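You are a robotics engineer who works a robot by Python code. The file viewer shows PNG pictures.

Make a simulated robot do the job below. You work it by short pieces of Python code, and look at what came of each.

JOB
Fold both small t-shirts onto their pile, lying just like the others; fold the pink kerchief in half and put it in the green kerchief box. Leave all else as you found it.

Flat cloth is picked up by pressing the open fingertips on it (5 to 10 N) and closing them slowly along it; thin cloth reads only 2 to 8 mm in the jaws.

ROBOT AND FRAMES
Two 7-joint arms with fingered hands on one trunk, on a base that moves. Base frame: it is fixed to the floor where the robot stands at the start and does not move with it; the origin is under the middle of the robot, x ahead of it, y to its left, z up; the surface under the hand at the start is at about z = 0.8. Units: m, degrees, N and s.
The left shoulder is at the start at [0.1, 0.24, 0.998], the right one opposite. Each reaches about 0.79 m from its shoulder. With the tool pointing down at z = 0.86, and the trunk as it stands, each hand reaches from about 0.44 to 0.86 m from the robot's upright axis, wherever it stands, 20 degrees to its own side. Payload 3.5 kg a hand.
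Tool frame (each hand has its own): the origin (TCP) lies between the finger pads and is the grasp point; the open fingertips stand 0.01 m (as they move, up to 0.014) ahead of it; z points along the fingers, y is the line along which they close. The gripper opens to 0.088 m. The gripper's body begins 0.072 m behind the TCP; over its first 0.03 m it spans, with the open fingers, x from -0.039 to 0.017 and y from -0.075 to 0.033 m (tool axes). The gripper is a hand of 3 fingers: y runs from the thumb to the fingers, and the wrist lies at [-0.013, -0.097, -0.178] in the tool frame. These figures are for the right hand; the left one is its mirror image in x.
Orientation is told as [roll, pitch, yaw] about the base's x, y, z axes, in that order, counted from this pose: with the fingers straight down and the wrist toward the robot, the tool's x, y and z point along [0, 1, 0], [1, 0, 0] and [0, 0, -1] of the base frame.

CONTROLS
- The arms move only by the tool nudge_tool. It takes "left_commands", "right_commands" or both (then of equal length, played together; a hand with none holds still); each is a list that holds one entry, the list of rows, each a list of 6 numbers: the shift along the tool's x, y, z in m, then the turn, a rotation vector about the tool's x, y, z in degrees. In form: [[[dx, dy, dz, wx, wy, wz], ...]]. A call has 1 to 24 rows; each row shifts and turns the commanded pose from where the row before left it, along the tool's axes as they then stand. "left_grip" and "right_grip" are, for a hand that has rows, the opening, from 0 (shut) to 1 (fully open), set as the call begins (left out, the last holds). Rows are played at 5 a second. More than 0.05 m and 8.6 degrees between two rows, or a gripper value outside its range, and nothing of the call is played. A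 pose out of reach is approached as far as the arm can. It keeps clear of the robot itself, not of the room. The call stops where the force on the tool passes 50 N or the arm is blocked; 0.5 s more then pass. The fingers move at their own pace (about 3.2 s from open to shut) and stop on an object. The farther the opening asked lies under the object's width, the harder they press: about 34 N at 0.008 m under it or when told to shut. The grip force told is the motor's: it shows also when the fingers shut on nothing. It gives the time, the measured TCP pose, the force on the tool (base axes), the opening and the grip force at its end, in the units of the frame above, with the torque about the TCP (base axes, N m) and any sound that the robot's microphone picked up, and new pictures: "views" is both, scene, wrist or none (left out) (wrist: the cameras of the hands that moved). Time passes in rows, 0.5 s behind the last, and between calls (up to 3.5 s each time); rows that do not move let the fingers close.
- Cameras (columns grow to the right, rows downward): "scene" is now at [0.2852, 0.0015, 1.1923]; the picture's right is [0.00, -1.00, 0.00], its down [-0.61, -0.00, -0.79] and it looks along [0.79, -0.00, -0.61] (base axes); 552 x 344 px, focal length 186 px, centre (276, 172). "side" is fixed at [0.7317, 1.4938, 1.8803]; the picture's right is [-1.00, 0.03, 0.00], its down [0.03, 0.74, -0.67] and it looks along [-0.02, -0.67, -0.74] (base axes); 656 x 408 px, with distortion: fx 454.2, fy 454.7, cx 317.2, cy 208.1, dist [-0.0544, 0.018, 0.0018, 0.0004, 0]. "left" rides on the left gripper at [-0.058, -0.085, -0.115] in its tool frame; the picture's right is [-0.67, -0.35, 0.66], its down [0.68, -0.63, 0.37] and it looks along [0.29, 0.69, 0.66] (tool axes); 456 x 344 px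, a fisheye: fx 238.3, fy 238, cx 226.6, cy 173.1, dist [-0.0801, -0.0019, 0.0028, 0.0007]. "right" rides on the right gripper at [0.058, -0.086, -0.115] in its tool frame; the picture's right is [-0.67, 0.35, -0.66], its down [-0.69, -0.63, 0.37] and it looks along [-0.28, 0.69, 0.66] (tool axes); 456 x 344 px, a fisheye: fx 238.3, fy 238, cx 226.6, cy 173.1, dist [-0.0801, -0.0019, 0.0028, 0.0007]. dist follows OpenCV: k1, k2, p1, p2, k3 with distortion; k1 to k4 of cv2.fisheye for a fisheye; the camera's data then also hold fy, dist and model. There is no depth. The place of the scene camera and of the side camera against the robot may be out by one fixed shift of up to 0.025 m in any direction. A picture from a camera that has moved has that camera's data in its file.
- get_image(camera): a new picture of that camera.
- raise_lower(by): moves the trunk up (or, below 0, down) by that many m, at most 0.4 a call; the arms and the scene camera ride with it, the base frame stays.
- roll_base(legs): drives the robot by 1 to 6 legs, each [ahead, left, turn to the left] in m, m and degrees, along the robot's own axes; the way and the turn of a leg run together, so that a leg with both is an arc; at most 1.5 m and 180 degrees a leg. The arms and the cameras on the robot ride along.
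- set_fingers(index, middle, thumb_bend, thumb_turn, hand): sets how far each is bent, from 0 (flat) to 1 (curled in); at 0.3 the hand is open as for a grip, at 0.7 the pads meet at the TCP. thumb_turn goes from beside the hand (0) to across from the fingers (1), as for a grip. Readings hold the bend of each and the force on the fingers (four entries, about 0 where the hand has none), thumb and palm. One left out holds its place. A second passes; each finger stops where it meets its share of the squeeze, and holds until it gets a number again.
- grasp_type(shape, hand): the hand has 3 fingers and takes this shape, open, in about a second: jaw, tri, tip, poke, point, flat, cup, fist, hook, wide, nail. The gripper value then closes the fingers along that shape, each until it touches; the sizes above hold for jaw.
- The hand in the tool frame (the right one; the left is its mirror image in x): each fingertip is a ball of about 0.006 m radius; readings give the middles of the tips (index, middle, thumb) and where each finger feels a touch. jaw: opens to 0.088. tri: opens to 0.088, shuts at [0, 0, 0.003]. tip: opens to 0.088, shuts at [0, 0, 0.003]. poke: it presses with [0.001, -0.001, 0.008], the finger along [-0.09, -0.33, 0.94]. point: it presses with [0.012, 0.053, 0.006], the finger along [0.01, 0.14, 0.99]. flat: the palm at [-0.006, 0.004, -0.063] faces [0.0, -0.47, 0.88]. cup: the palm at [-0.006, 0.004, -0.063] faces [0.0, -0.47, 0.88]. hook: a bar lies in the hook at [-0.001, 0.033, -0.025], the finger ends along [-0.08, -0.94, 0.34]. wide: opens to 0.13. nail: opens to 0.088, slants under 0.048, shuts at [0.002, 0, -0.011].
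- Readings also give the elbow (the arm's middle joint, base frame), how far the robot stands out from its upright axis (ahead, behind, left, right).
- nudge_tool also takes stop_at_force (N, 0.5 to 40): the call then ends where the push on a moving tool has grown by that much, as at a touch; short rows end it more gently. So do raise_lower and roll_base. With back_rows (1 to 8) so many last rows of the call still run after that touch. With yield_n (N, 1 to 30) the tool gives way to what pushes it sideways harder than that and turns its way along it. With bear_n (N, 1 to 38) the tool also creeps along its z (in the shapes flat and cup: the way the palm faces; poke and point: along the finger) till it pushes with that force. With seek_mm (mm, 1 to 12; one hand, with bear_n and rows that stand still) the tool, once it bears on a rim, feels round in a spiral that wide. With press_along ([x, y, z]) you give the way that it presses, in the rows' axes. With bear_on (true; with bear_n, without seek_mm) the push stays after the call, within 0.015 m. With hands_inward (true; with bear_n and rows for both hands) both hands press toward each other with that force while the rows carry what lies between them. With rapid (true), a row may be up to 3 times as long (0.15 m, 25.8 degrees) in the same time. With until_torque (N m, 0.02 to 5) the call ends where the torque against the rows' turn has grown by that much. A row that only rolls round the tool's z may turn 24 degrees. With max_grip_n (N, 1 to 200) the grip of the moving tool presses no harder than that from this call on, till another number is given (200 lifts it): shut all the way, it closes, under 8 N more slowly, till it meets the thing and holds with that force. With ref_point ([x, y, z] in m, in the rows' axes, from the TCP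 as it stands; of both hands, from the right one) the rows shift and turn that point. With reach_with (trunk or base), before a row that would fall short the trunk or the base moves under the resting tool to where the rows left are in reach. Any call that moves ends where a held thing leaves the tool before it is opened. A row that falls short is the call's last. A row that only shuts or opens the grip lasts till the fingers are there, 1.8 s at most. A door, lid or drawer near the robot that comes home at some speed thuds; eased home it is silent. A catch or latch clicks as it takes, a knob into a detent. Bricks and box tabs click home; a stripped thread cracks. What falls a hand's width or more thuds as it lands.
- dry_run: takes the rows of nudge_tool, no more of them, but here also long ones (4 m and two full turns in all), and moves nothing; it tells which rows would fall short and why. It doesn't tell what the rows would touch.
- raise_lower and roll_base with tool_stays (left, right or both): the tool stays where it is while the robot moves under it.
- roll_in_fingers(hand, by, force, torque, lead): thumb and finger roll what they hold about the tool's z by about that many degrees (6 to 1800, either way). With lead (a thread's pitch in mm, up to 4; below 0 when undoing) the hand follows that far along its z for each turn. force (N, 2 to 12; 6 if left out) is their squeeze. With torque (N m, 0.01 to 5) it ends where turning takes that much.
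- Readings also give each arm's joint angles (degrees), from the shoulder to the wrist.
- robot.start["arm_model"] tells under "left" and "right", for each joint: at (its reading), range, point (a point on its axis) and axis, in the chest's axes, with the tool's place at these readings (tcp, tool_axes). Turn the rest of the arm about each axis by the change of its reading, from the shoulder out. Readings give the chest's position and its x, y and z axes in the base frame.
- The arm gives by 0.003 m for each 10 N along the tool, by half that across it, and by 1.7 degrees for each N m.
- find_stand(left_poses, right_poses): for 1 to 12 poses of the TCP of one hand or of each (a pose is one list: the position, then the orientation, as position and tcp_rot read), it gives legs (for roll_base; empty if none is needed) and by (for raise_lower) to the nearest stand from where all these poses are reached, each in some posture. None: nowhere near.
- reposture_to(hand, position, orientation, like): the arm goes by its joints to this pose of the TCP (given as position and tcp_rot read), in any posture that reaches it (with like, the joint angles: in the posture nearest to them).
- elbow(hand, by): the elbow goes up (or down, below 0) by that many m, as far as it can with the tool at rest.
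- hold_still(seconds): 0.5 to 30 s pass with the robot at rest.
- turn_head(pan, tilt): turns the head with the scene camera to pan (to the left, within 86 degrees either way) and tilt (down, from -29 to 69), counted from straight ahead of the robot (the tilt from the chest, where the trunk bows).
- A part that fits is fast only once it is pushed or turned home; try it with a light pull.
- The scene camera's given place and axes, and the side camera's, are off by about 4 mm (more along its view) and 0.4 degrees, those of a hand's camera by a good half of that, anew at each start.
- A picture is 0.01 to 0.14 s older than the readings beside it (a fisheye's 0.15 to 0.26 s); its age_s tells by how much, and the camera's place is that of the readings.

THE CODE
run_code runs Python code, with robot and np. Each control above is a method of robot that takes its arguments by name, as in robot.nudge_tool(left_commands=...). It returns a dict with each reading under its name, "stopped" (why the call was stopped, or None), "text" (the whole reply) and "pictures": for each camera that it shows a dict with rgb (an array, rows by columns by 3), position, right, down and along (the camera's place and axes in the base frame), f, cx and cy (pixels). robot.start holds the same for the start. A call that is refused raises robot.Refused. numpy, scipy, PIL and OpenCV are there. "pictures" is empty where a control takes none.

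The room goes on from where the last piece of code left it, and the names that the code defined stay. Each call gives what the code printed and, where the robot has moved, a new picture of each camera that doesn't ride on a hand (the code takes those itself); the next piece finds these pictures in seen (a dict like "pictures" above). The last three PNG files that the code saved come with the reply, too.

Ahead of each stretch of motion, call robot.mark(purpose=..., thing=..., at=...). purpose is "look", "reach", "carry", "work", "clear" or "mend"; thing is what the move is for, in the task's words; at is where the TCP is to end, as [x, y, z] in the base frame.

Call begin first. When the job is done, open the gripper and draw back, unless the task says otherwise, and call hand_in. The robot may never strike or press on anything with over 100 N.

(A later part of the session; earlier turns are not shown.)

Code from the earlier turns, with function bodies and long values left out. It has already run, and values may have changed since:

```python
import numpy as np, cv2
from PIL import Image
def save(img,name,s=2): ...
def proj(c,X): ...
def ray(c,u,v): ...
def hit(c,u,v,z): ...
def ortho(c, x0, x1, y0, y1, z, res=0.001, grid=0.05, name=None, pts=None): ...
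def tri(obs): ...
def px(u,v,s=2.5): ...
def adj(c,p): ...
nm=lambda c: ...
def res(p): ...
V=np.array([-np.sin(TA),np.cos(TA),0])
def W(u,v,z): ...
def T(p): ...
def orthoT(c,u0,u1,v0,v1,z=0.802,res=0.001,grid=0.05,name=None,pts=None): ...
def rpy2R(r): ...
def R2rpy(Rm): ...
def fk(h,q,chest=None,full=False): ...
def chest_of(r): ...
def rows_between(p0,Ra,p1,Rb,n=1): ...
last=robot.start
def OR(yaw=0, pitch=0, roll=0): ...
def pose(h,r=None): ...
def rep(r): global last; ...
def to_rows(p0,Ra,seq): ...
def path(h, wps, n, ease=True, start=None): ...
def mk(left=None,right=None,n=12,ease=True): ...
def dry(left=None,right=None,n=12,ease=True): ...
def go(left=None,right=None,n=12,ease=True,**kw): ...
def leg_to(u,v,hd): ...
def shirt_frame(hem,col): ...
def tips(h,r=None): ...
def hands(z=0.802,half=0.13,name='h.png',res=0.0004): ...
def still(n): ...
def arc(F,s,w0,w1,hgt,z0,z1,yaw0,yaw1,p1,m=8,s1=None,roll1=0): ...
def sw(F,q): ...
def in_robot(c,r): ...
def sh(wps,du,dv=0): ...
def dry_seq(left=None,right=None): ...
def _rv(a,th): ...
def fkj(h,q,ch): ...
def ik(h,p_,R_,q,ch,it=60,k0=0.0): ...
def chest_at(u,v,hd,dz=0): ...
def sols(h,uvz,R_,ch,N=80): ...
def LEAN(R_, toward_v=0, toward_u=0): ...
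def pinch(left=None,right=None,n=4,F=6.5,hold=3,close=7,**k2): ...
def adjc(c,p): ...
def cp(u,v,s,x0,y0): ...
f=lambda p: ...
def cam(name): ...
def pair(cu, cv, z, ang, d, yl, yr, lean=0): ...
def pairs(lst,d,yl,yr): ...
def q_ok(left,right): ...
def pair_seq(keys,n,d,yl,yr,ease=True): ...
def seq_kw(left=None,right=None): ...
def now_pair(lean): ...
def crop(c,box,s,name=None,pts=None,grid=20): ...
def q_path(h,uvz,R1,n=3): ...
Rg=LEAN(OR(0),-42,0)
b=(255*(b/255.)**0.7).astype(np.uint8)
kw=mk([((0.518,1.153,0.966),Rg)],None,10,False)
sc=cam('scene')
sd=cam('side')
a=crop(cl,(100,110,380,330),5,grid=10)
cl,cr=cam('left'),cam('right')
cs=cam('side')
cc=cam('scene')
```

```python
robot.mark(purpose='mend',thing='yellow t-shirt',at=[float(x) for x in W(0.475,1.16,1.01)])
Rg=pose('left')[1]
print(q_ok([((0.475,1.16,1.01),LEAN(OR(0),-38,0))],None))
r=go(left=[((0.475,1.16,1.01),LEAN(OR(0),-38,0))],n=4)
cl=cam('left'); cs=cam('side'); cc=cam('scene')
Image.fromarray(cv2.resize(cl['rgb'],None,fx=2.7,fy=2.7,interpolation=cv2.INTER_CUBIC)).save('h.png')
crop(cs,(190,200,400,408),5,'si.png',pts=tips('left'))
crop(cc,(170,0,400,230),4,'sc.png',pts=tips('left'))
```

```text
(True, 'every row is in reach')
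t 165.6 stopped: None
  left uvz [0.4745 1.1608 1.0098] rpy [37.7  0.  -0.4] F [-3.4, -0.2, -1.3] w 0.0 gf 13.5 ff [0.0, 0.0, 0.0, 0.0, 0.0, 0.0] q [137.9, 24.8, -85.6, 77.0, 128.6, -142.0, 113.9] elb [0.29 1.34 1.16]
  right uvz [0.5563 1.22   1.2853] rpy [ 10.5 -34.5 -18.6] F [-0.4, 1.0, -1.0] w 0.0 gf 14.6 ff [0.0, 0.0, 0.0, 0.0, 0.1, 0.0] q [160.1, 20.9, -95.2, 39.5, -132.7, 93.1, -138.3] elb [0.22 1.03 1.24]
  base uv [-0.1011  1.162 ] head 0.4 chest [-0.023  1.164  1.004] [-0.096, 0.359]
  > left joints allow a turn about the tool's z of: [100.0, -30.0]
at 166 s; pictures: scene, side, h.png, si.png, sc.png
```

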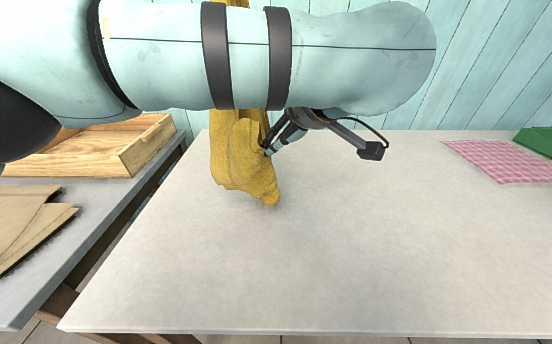

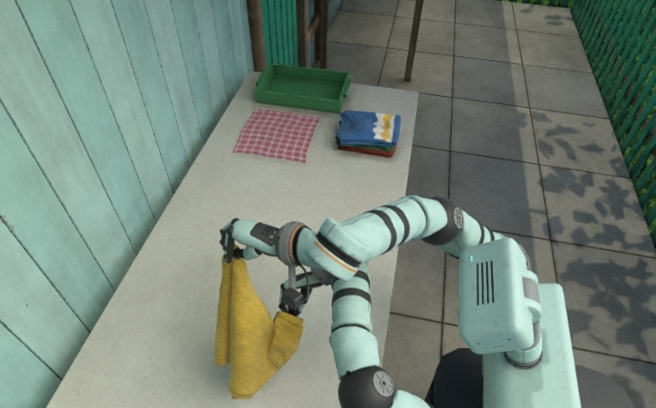

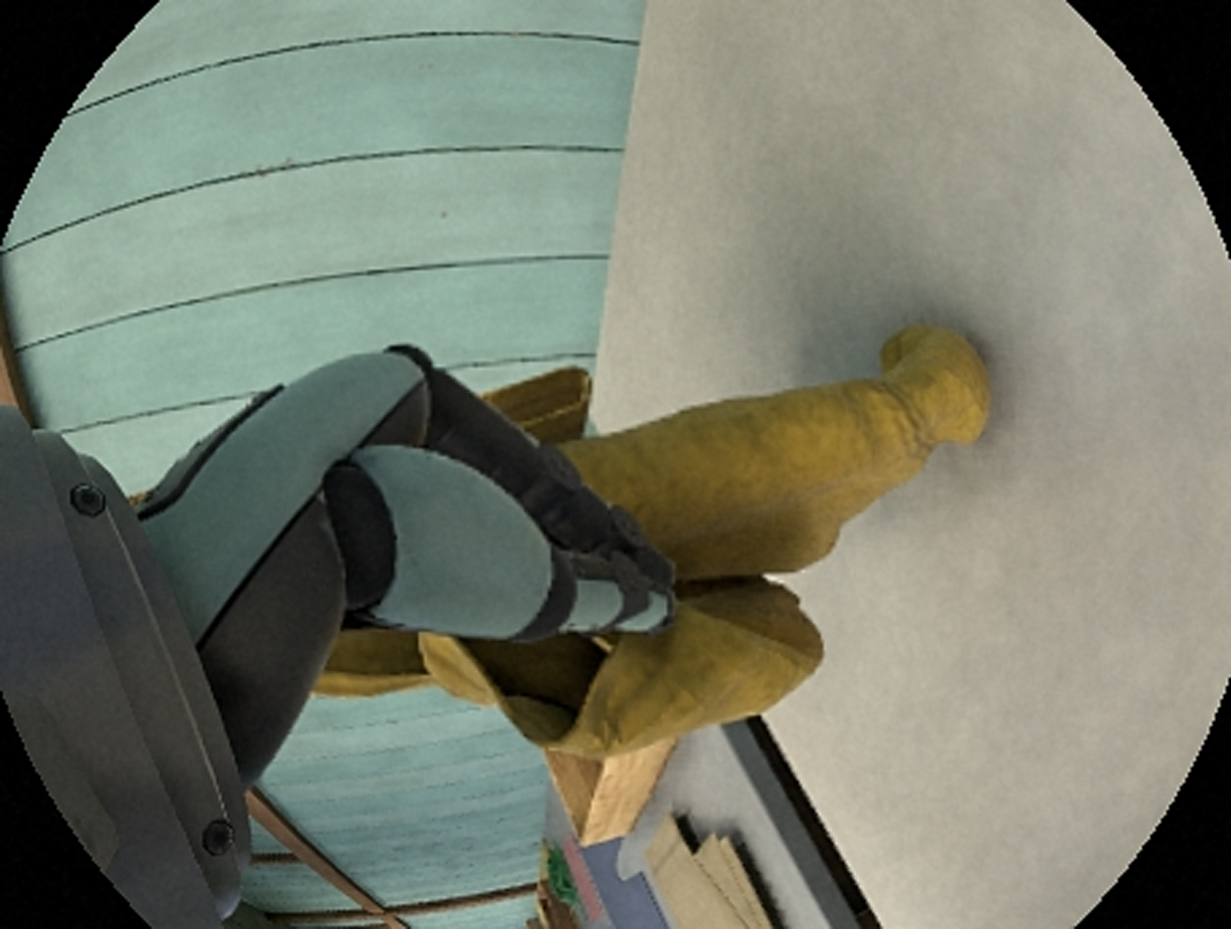

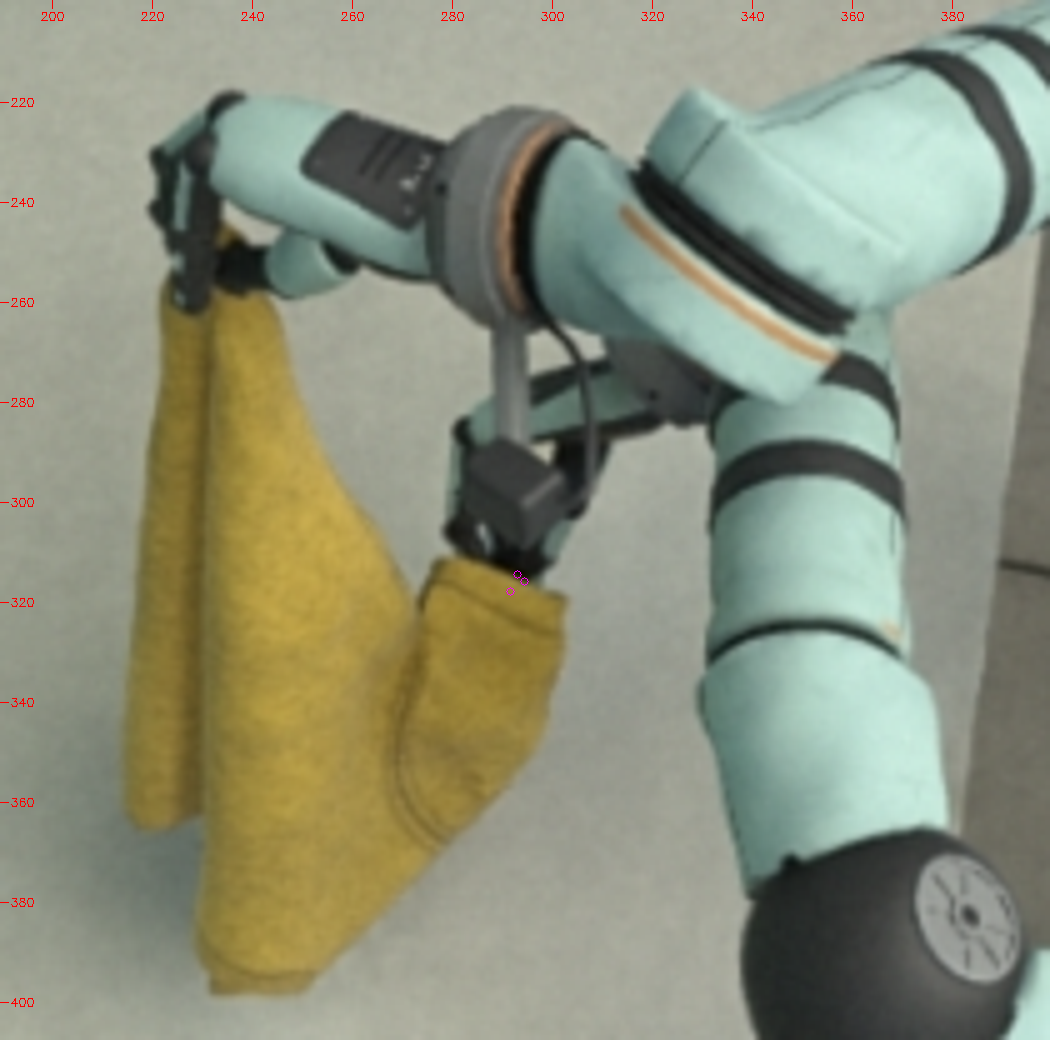

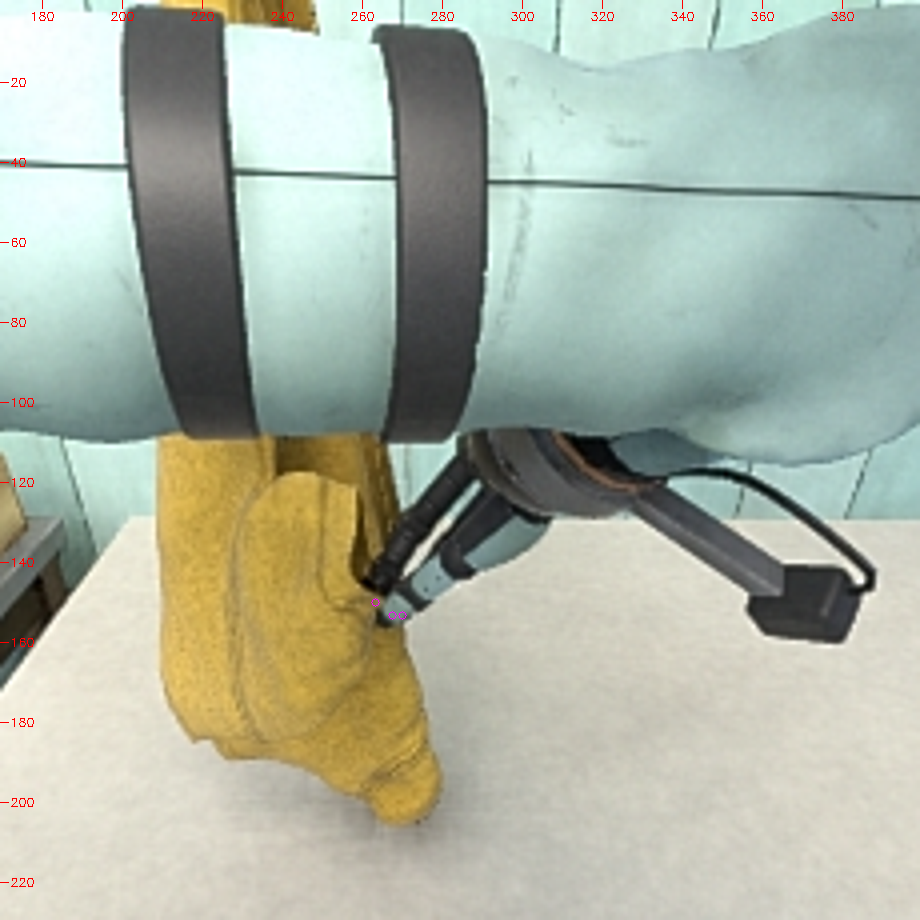

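```python
Lw=[((0.435,1.235,1.10),LEAN(OR(-30),-12,-5)),((0.44,1.325,1.215),LEAN(OR(-62),8,-15)),((0.48,1.365,1.335),LEAN(OR(-90),12,-25))]
Rw=[((0.54,1.15,1.275),LEAN(OR(-10),0,-30)),((0.505,1.09,1.25),LEAN(OR(-4),0,-22)),((0.48,1.063,1.235),OR(0,-18))]
kw=mk(Lw,Rw,n=18)
print(robot.dry_run(**kw)['text'])
```

```text
left hand would fall short: row 18 (row 18: the arm is stretched; short by 0.016 m and 3.0 degrees; the last pose is in reach with the trunk moved by 0.15 m; with reach_with the robot looks for a place from which the rows are in reach)
left fingertips at the last pose, as now bent (base frame): [[0.813, 1.192, 1.33], [0.826, 1.189, 1.335], [0.819, 1.196, 1.331]]
right fingertips at the last pose, as now bent (base frame): [[0.733, 0.908, 1.232], [0.744, 0.889, 1.231], [0.734, 0.894, 1.233]]
at 166 s; pictures: scene, side
```

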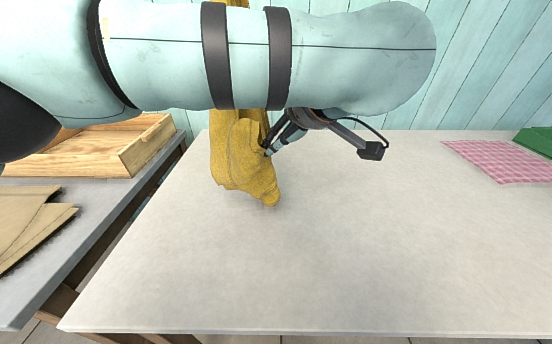

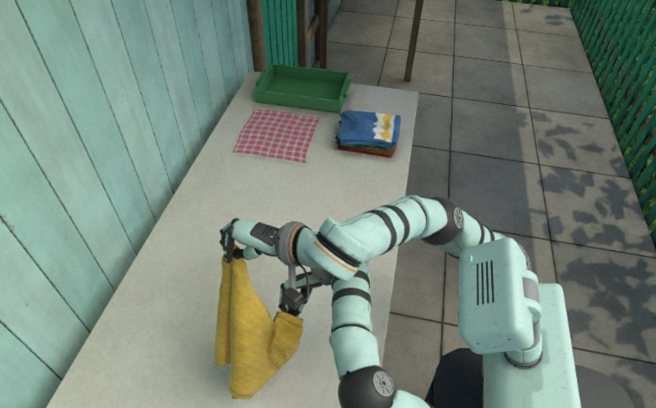

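```python
Lw=[((0.43,1.235,1.10),LEAN(OR(-30),-12,-8)),((0.43,1.32,1.215),LEAN(OR(-62),8,-20)),((0.46,1.36,1.33),LEAN(OR(-90),12,-33))]
Rw=[((0.54,1.15,1.275),LEAN(OR(-10),0,-30)),((0.50,1.09,1.25),LEAN(OR(-4),0,-22)),((0.465,1.058,1.232),OR(0,-18))]
if dry(Lw,Rw,n=18):
    robot.mark(purpose='mend',thing='yellow t-shirt',at=[float(x) for x in W(0.46,1.36,1.33)])
    r=go(Lw,Rw,n=18)
    cl,cr=cam('left'),cam('right'); cs=cam('side'); cc=cam('scene')
    Image.fromarray(cv2.resize(np.hstack([cl['rgb'],cr['rgb']]),None,fx=1.7,fy=1.7,interpolation=cv2.INTER_CUBIC)).save('h.png')
    crop(cs,(170,170,430,408),4,'si.png',pts=tips('left'))
    crop(cc,(100,0,450,300),3,'sc.png',pts=tips('left'))
```

```text
every row is in reach
t 170.5 stopped: None
  left uvz [0.4603 1.3585 1.3307] rpy [ 33.2 -11.4 -93.2] F [-2.5, -2.4, 2.0] w 0.0 gf 13.9 ff [0.0, 0.0, 0.0, 0.0, 0.0, 0.1] q [139.4, 48.7, -12.5, 39.3, 141.1, -144.9, -0.5] elb [0.25 1.48 1.21]
  right uvz [0.4649 1.0582 1.2309] rpy [  0.4 -17.7  -0.1] F [-0.3, 1.2, 1.2] w 0.0 gf 13.9 ff [0.0, 0.0, 0.1, 0.0, 0.0, 0.0] q [161.2, 62.5, -90.6, 87.9, -120.2, 100.5, -151.6] elb [0.19 0.82 1.25]
  base uv [-0.1011  1.162 ] head 0.4 chest [-0.024  1.164  1.004] [-0.096, 0.359]
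  > left joints allow a turn about the tool's z of: [10.0, -170.0]
  > right joints allow a turn about the tool's z of: [90.0, -20.0]
at 173 s; pictures: scene, side, h.png, si.png, sc.png
```

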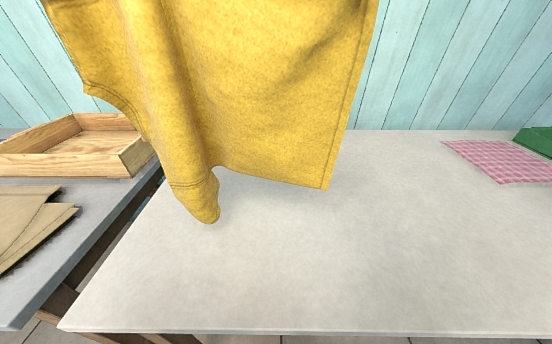

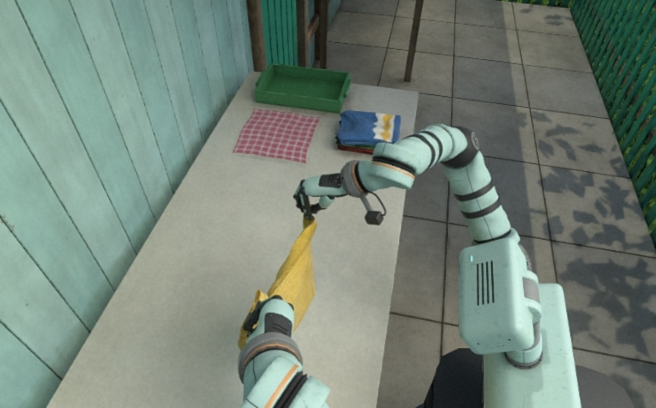

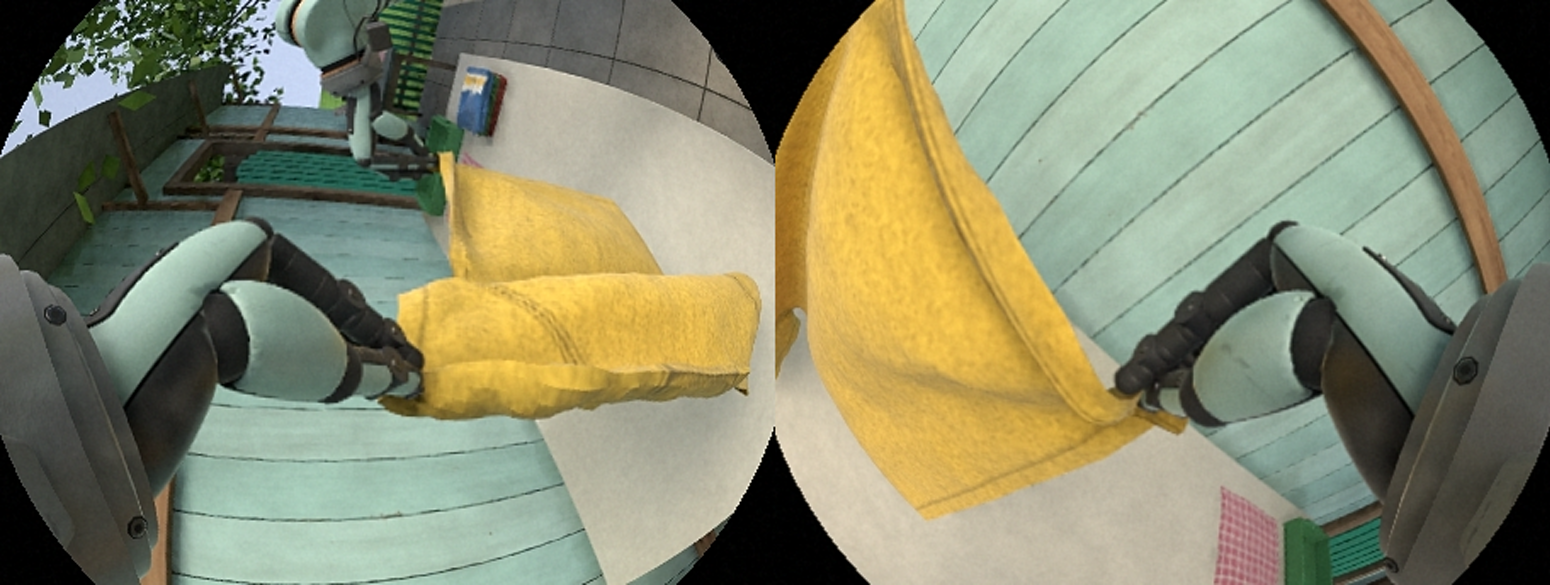

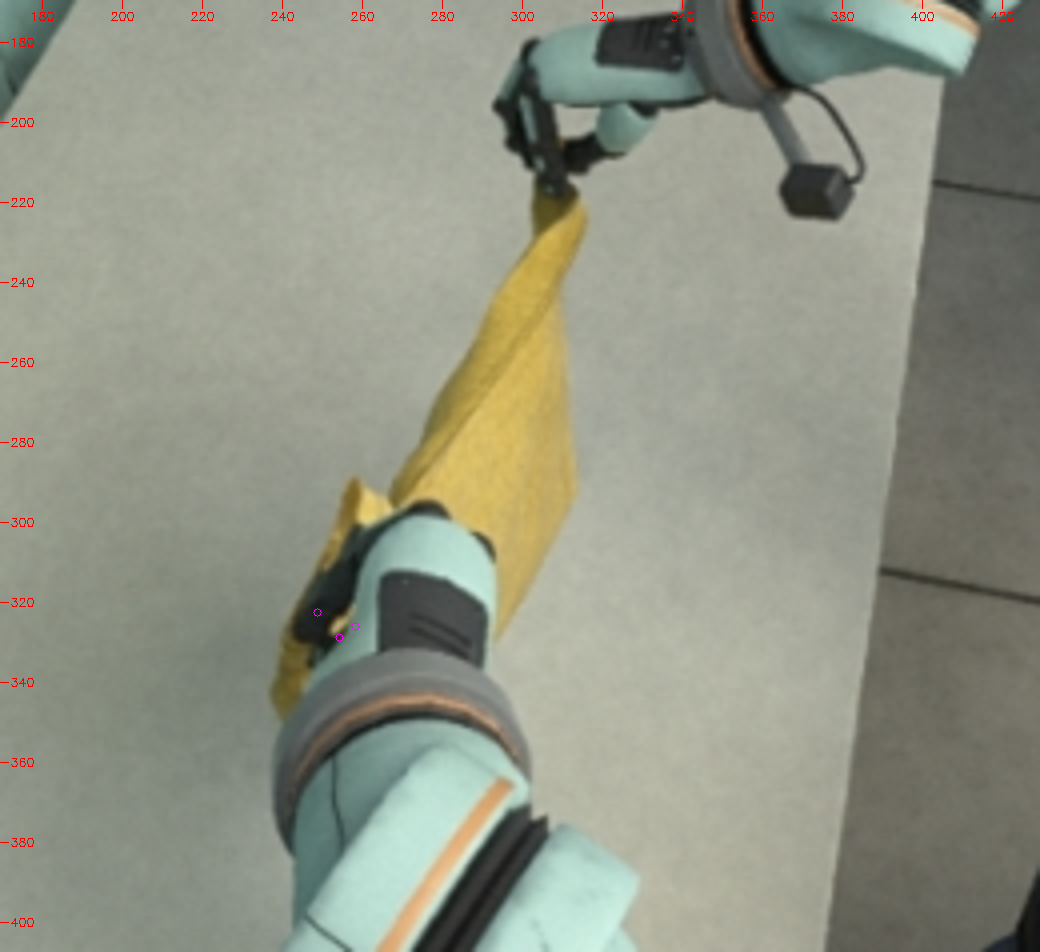

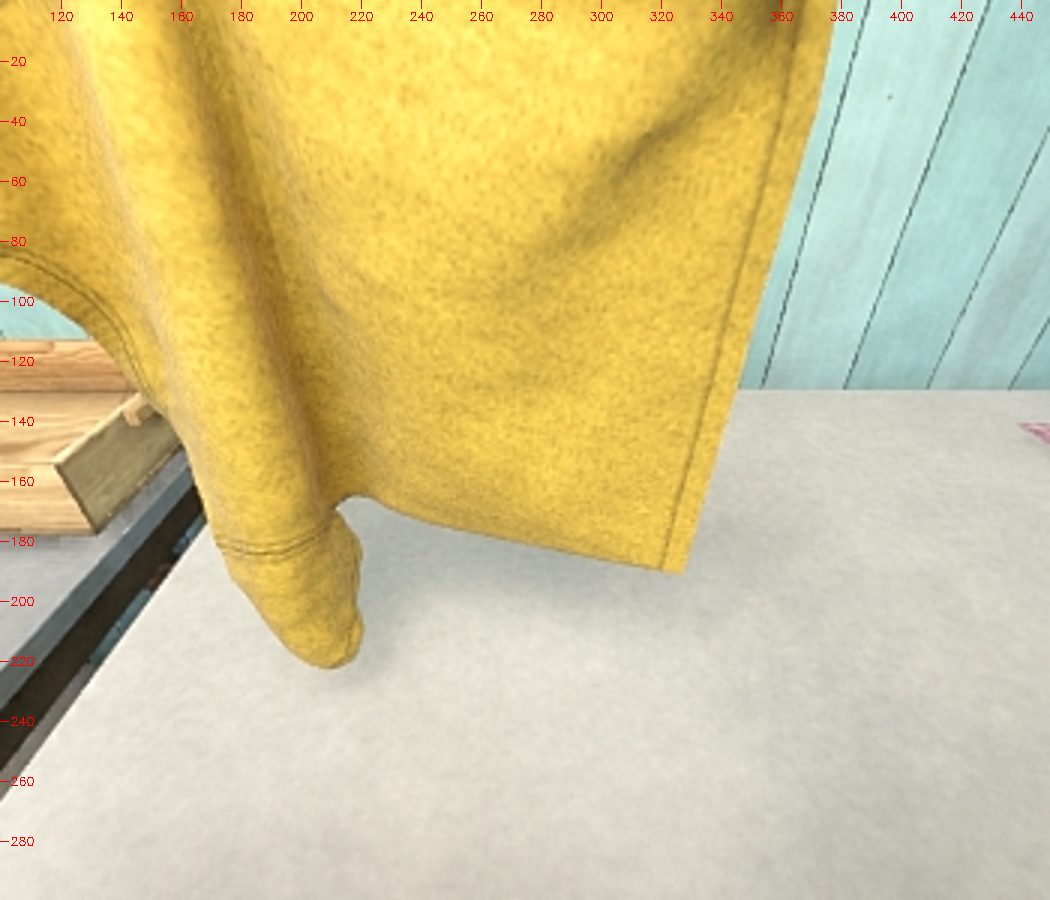

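```python
try:
    o=tri([(cc,(327,190.5)),(cs,(313.5,293)),(cr,(90,305)),(cl,(360,118))]); print(o); print(T(o[0]) if isinstance(o,tuple) else T(o))
except Exception as e: print(e)
crop(cl,(200,60,456,280),5,'h.png'); crop(cr,(0,0,260,344),3.5,'o.png')
```

```text
not enough values to unpack (expected 3, got 2)
at 173 s; pictures: h.png, o.png
```

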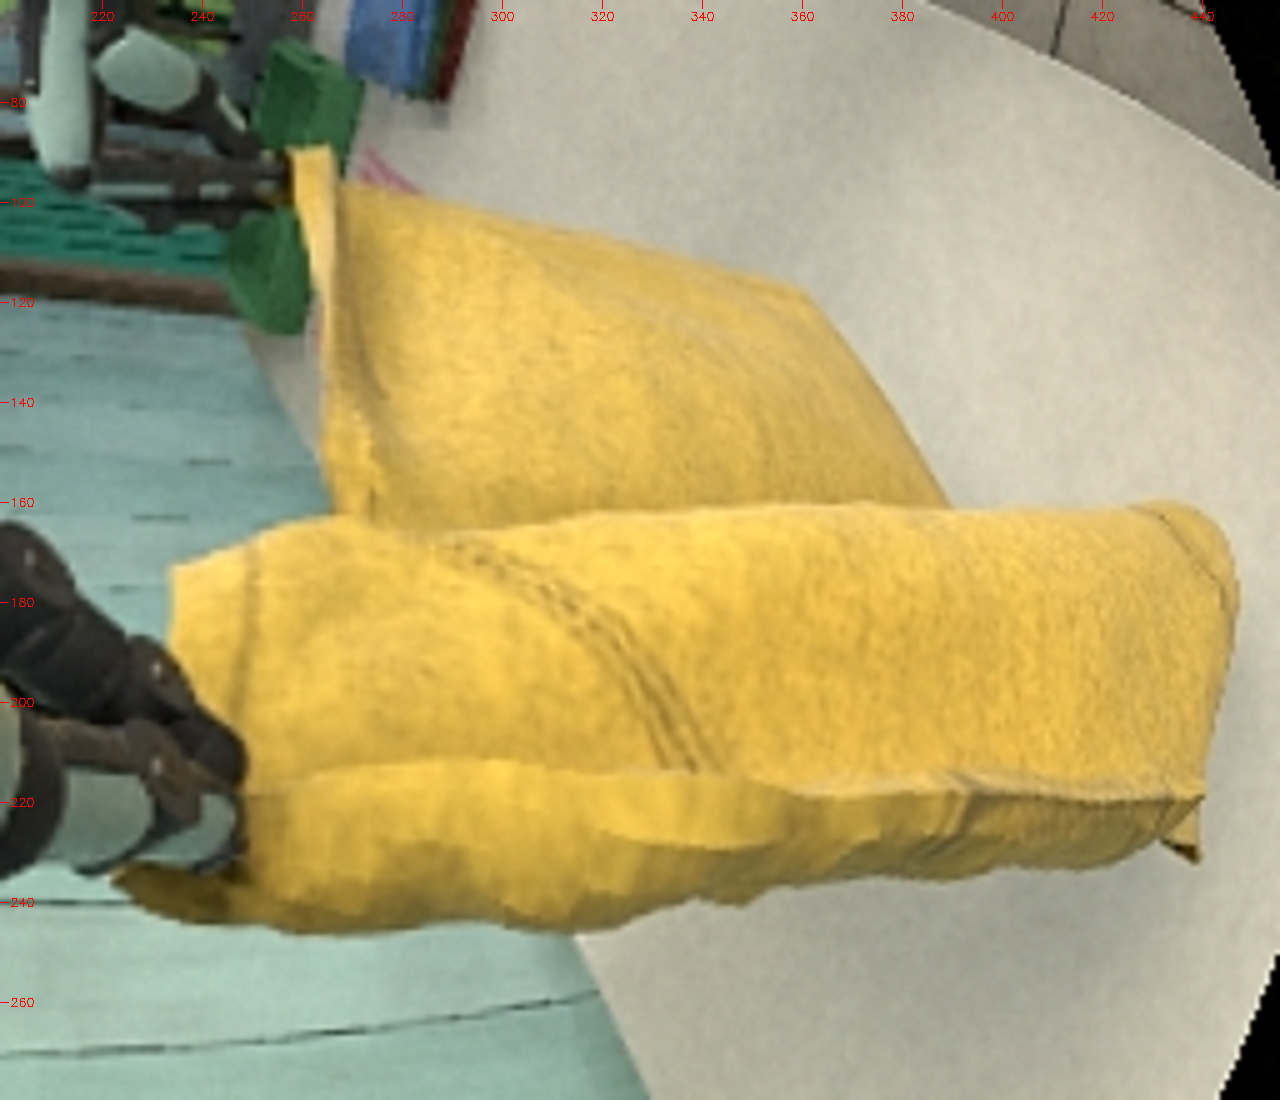

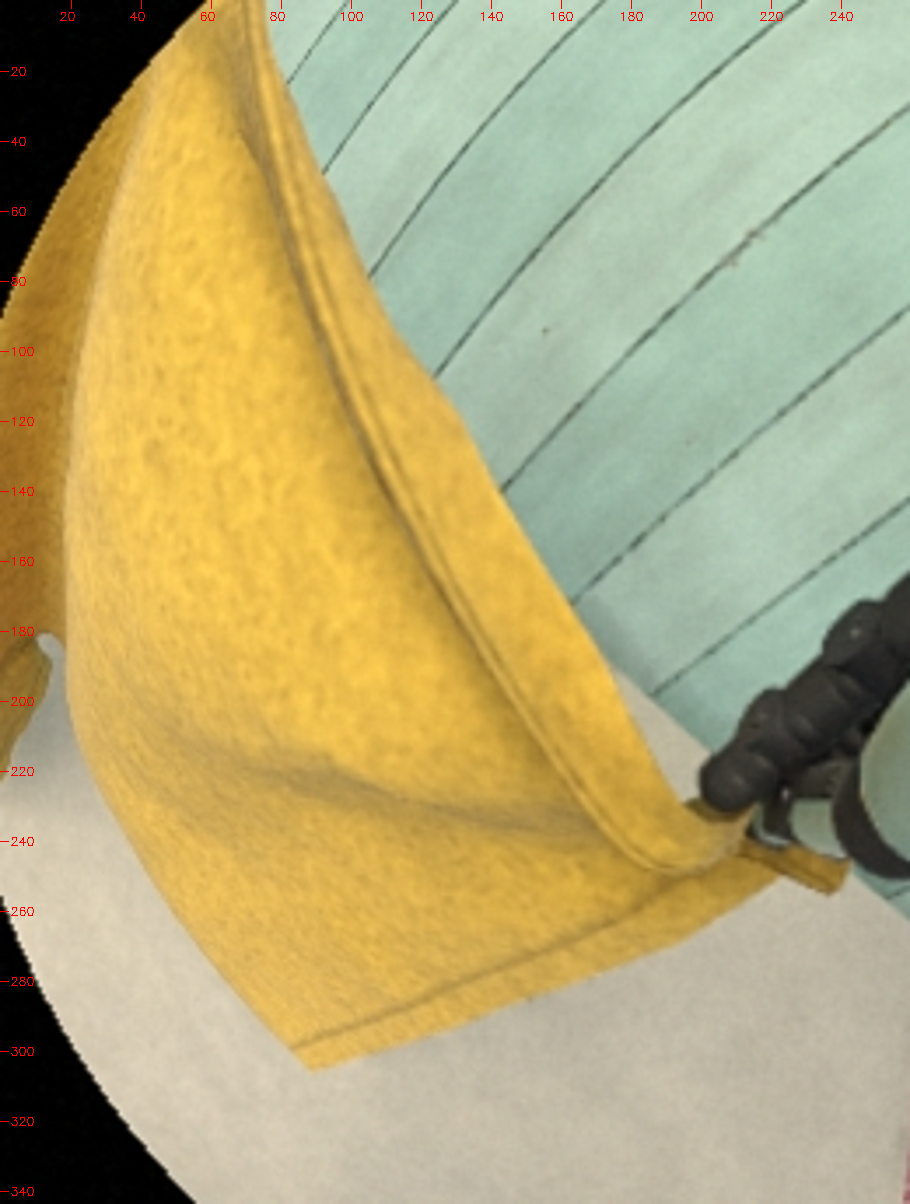

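```python
X,e=tri([(cc,327,190.5),(cs,313.5,293),(cr,89,305),(cl,360,118)]); print('hem B',T(X).round(3),e)
X,e=tri([(cc,218,165),(cr,13,181)]); print('underarm B',T(X).round(3),e)
X,e=tri([(cc,84,93),(cl,393,215)]); print('neck?',T(X).round(3),e)
for p in [(210,222),(84,93),(150,135),(172,183)]:
    d=T(ray(cc,*p)); o=T(cc['position']); print(p,[ (o+d*(u-o[0])/d[0]).round(3).tolist() for u in(0.42,0.46,0.5)])
Image.fromarray(cv2.resize(cc['rgb'],None,fx=2.5,fy=2.5,interpolation=cv2.INTER_CUBIC)).save('sc.png')
```

```text
hem B [0.453 1.047 0.934] [array([ 0.3, -0.4]), array([ 1.4, -2.2]), array([ 0.7, -3.7]), array([ 2.6, -0.6])]
underarm B [0.501 1.271 0.958] [array([-0.4, -0.1]), array([0.3, 0.4])]
neck? [0.448 1.377 1.136] [array([ 14.4, -16. ]), array([20.2, -4.8])]
(210, 222) [[0.42, 1.283, 0.873], [0.46, 1.306, 0.819], [0.5, 1.33, 0.765]]
(84, 93) [[0.42, 1.38, 1.125], [0.46, 1.42, 1.113], [0.5, 1.46, 1.102]]
(150, 135) [[0.42, 1.323, 1.069], [0.46, 1.354, 1.048], [0.5, 1.384, 1.028]]
(172, 183) [[0.42, 1.324, 0.979], [0.46, 1.354, 0.943], [0.5, 1.385, 0.908]]
at 173 s; pictures: sc.png
```

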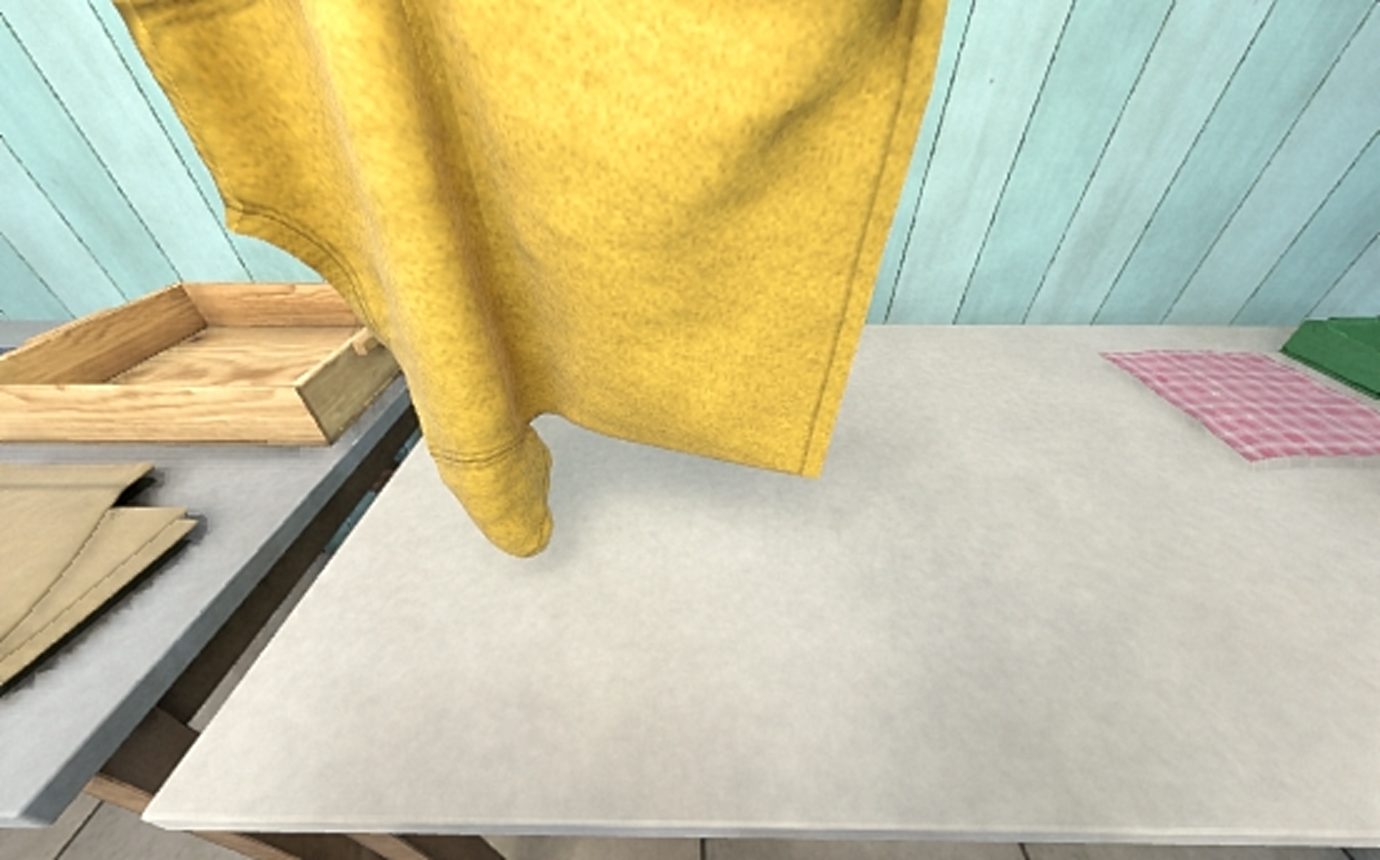

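```python
X,e=tri([(cc,92,92),(cl,440,218)]); print('neck up',T(X).round(3),e)
o=T(cl['position']); print(o)
for p in [(438,230),(446,180),(430,160),(393,215),(340,215),(290,166),(233,173),(222,235)]:
    d=T(ray(cl,*p)); print(p,[ (o+d*(z-o[2])/d[2]).round(3).tolist() for z in(1.25,1.15,1.08,1.0)])
crop(cl,(340,120,456,280),8,'h.png')
crop(cc,(30,0,260,240),5,'sc.png')
```

```text
neck up [0.442 1.402 1.115] [array([-6.6,  3.8]), array([-6.2,  1.2])]
[0.35403759 1.46173923 1.3766    ]
(438, 230) [[0.398, 1.44, 1.25], [0.433, 1.422, 1.15], [0.457, 1.41, 1.08], [0.485, 1.396, 1.0]]
(446, 180) [[0.376, 1.426, 1.25], [0.393, 1.398, 1.15], [0.405, 1.378, 1.08], [0.418, 1.355, 1.0]]
(430, 160) [[0.374, 1.41, 1.25], [0.39, 1.368, 1.15], [0.402, 1.34, 1.08], [0.414, 1.307, 1.0]]
(393, 215) [[0.417, 1.406, 1.25], [0.467, 1.363, 1.15], [0.501, 1.332, 1.08], [0.541, 1.297, 1.0]]
(340, 215) [[0.454, 1.367, 1.25], [0.533, 1.292, 1.15], [0.588, 1.24, 1.08], [0.652, 1.18, 1.0]]
(290, 166) [[0.473, 1.274, 1.25], [0.566, 1.126, 1.15], [0.632, 1.022, 1.08], [0.707, 0.903, 1.0]]
(233, 173) [[0.608, 1.101, 1.25], [0.808, 0.817, 1.15], [0.948, 0.617, 1.08], [1.108, 0.39, 1.0]]
(222, 235) [[0.754, 1.135, 1.25], [1.07, 0.876, 1.15], [1.291, 0.695, 1.08], [1.544, 0.488, 1.0]]
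at 173 s; pictures: h.png, sc.png
```

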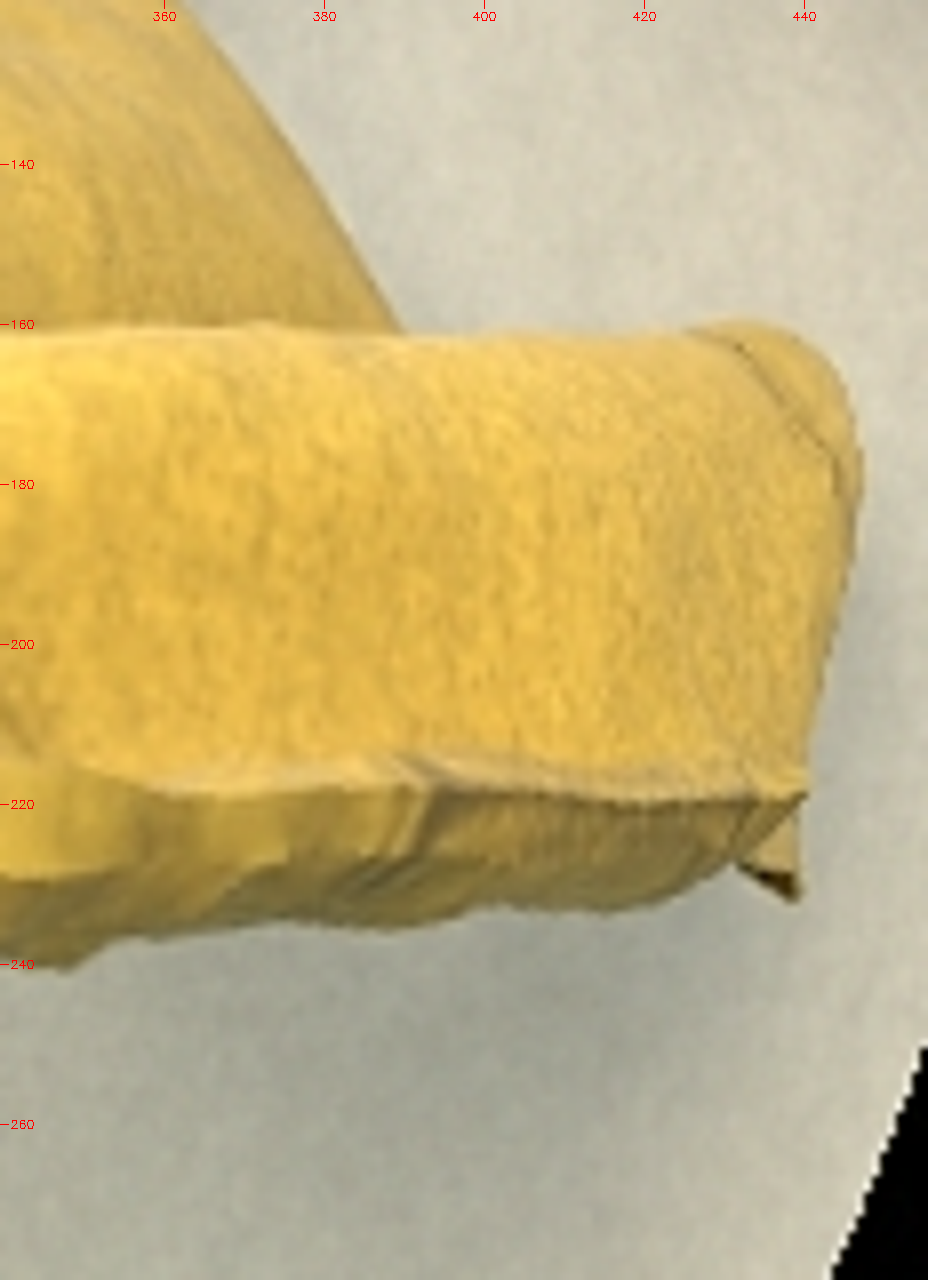

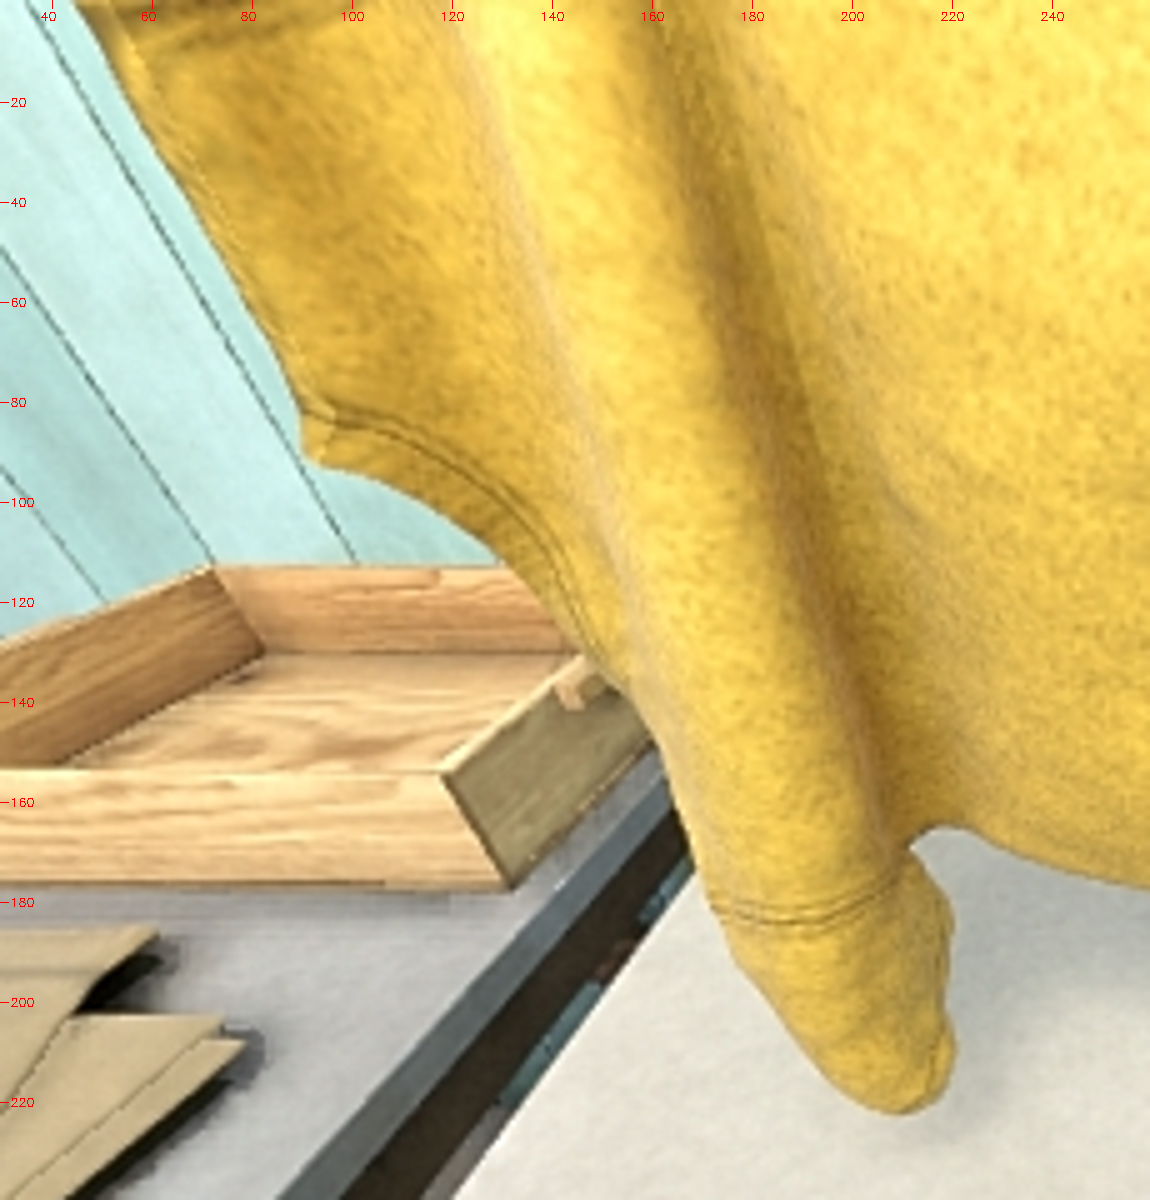

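```python
ub,vb=-0.39,0.675
robot.mark(purpose='work',thing='yellow t-shirt',at=[float(x) for x in W(ub+0.56,vb+0.21,1.045)])
r=rep(robot.roll_base(legs=[leg_to(ub,vb,0)]))
ub,vb=T(np.array(last['robot x, y, heading'][:2]+[0]))[:2]
Lw=[((ub+0.565,vb+0.207,1.04),LEAN(OR(-90),10,-28))]
Rw=[((ub+0.565,vb-0.106,0.945),OR(0,-15))]
if dry(Lw,Rw,n=10):
    r=go(Lw,Rw,n=10)
cl,cr=cam('left'),cam('right'); cs=cam('side'); cc=cam('scene')
Image.fromarray(cv2.resize(np.hstack([cl['rgb'],cr['rgb']]),None,fx=1.7,fy=1.7,interpolation=cv2.INTER_CUBIC)).save('h.png')
crop(cs,(300,120,560,380),4,'si.png')
Image.fromarray(cv2.resize(cc['rgb'],None,fx=2.5,fy=2.5,interpolation=cv2.INTER_CUBIC)).save('sc.png')
```

```text
t 177.2 stopped: None
  left uvz [0.1732 0.8729 1.3312] rpy [ 33.3 -11.4 -93.1] F [-3.1, -3.6, -0.1] w 0.0 gf 13.9 ff [0.0, 0.1, 0.0, 0.0, 0.0, 0.0] q [139.3, 48.8, -12.6, 39.7, 141.1, -144.8, -0.3] elb [-0.03  0.99  1.21]
  right uvz [0.1782 0.5725 1.231 ] rpy [  0.2 -18.1  -0.1] F [0.0, 0.3, 0.8] w 0.0 gf 13.7 ff [0.0, 0.1, 0.0, 0.2, 0.0, 0.0] q [161.3, 62.6, -90.7, 88.2, -120.5, 100.5, -151.4] elb [-0.1   0.33  1.25]
  base uv [-0.3864  0.6777] head 0.6 chest [-0.31   0.678  1.004] [-0.096, 0.359]
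every row is in reach
t 181.1 stopped: None
  left uvz [0.1797 0.8854 1.0387] rpy [ 28.3  -9.4 -92.2] F [-2.5, -2.9, 0.5] w 0.0 gf 13.9 ff [0.0, 0.0, 0.0, 0.1, 0.1, 0.1] q [76.8, 48.6, 7.3, 101.2, 135.5, -128.3, 0.8] elb [-0.01  1.08  0.93]
  right uvz [0.179  0.572  0.9454] rpy [ -0.2 -15.    0. ] F [0.2, 0.5, -0.5] w 0.0 gf 13.9 ff [0.1, 0.0, 0.0, 0.1, 0.0, 0.0] q [134.7, 67.6, -97.4, 126.4, -146.3, 87.4, -108.9] elb [-0.04  0.29  1.16]
  base uv [-0.3863  0.6777] head 0.6 chest [-0.31   0.679  1.004] [-0.096, 0.359]
  > left joints allow a turn about the tool's z of: [40.0, -130.0]
  > right joints allow a turn about the tool's z of: [320.0, -50.0]
at 182 s; pictures: scene, side, h.png, si.png, sc.png
```

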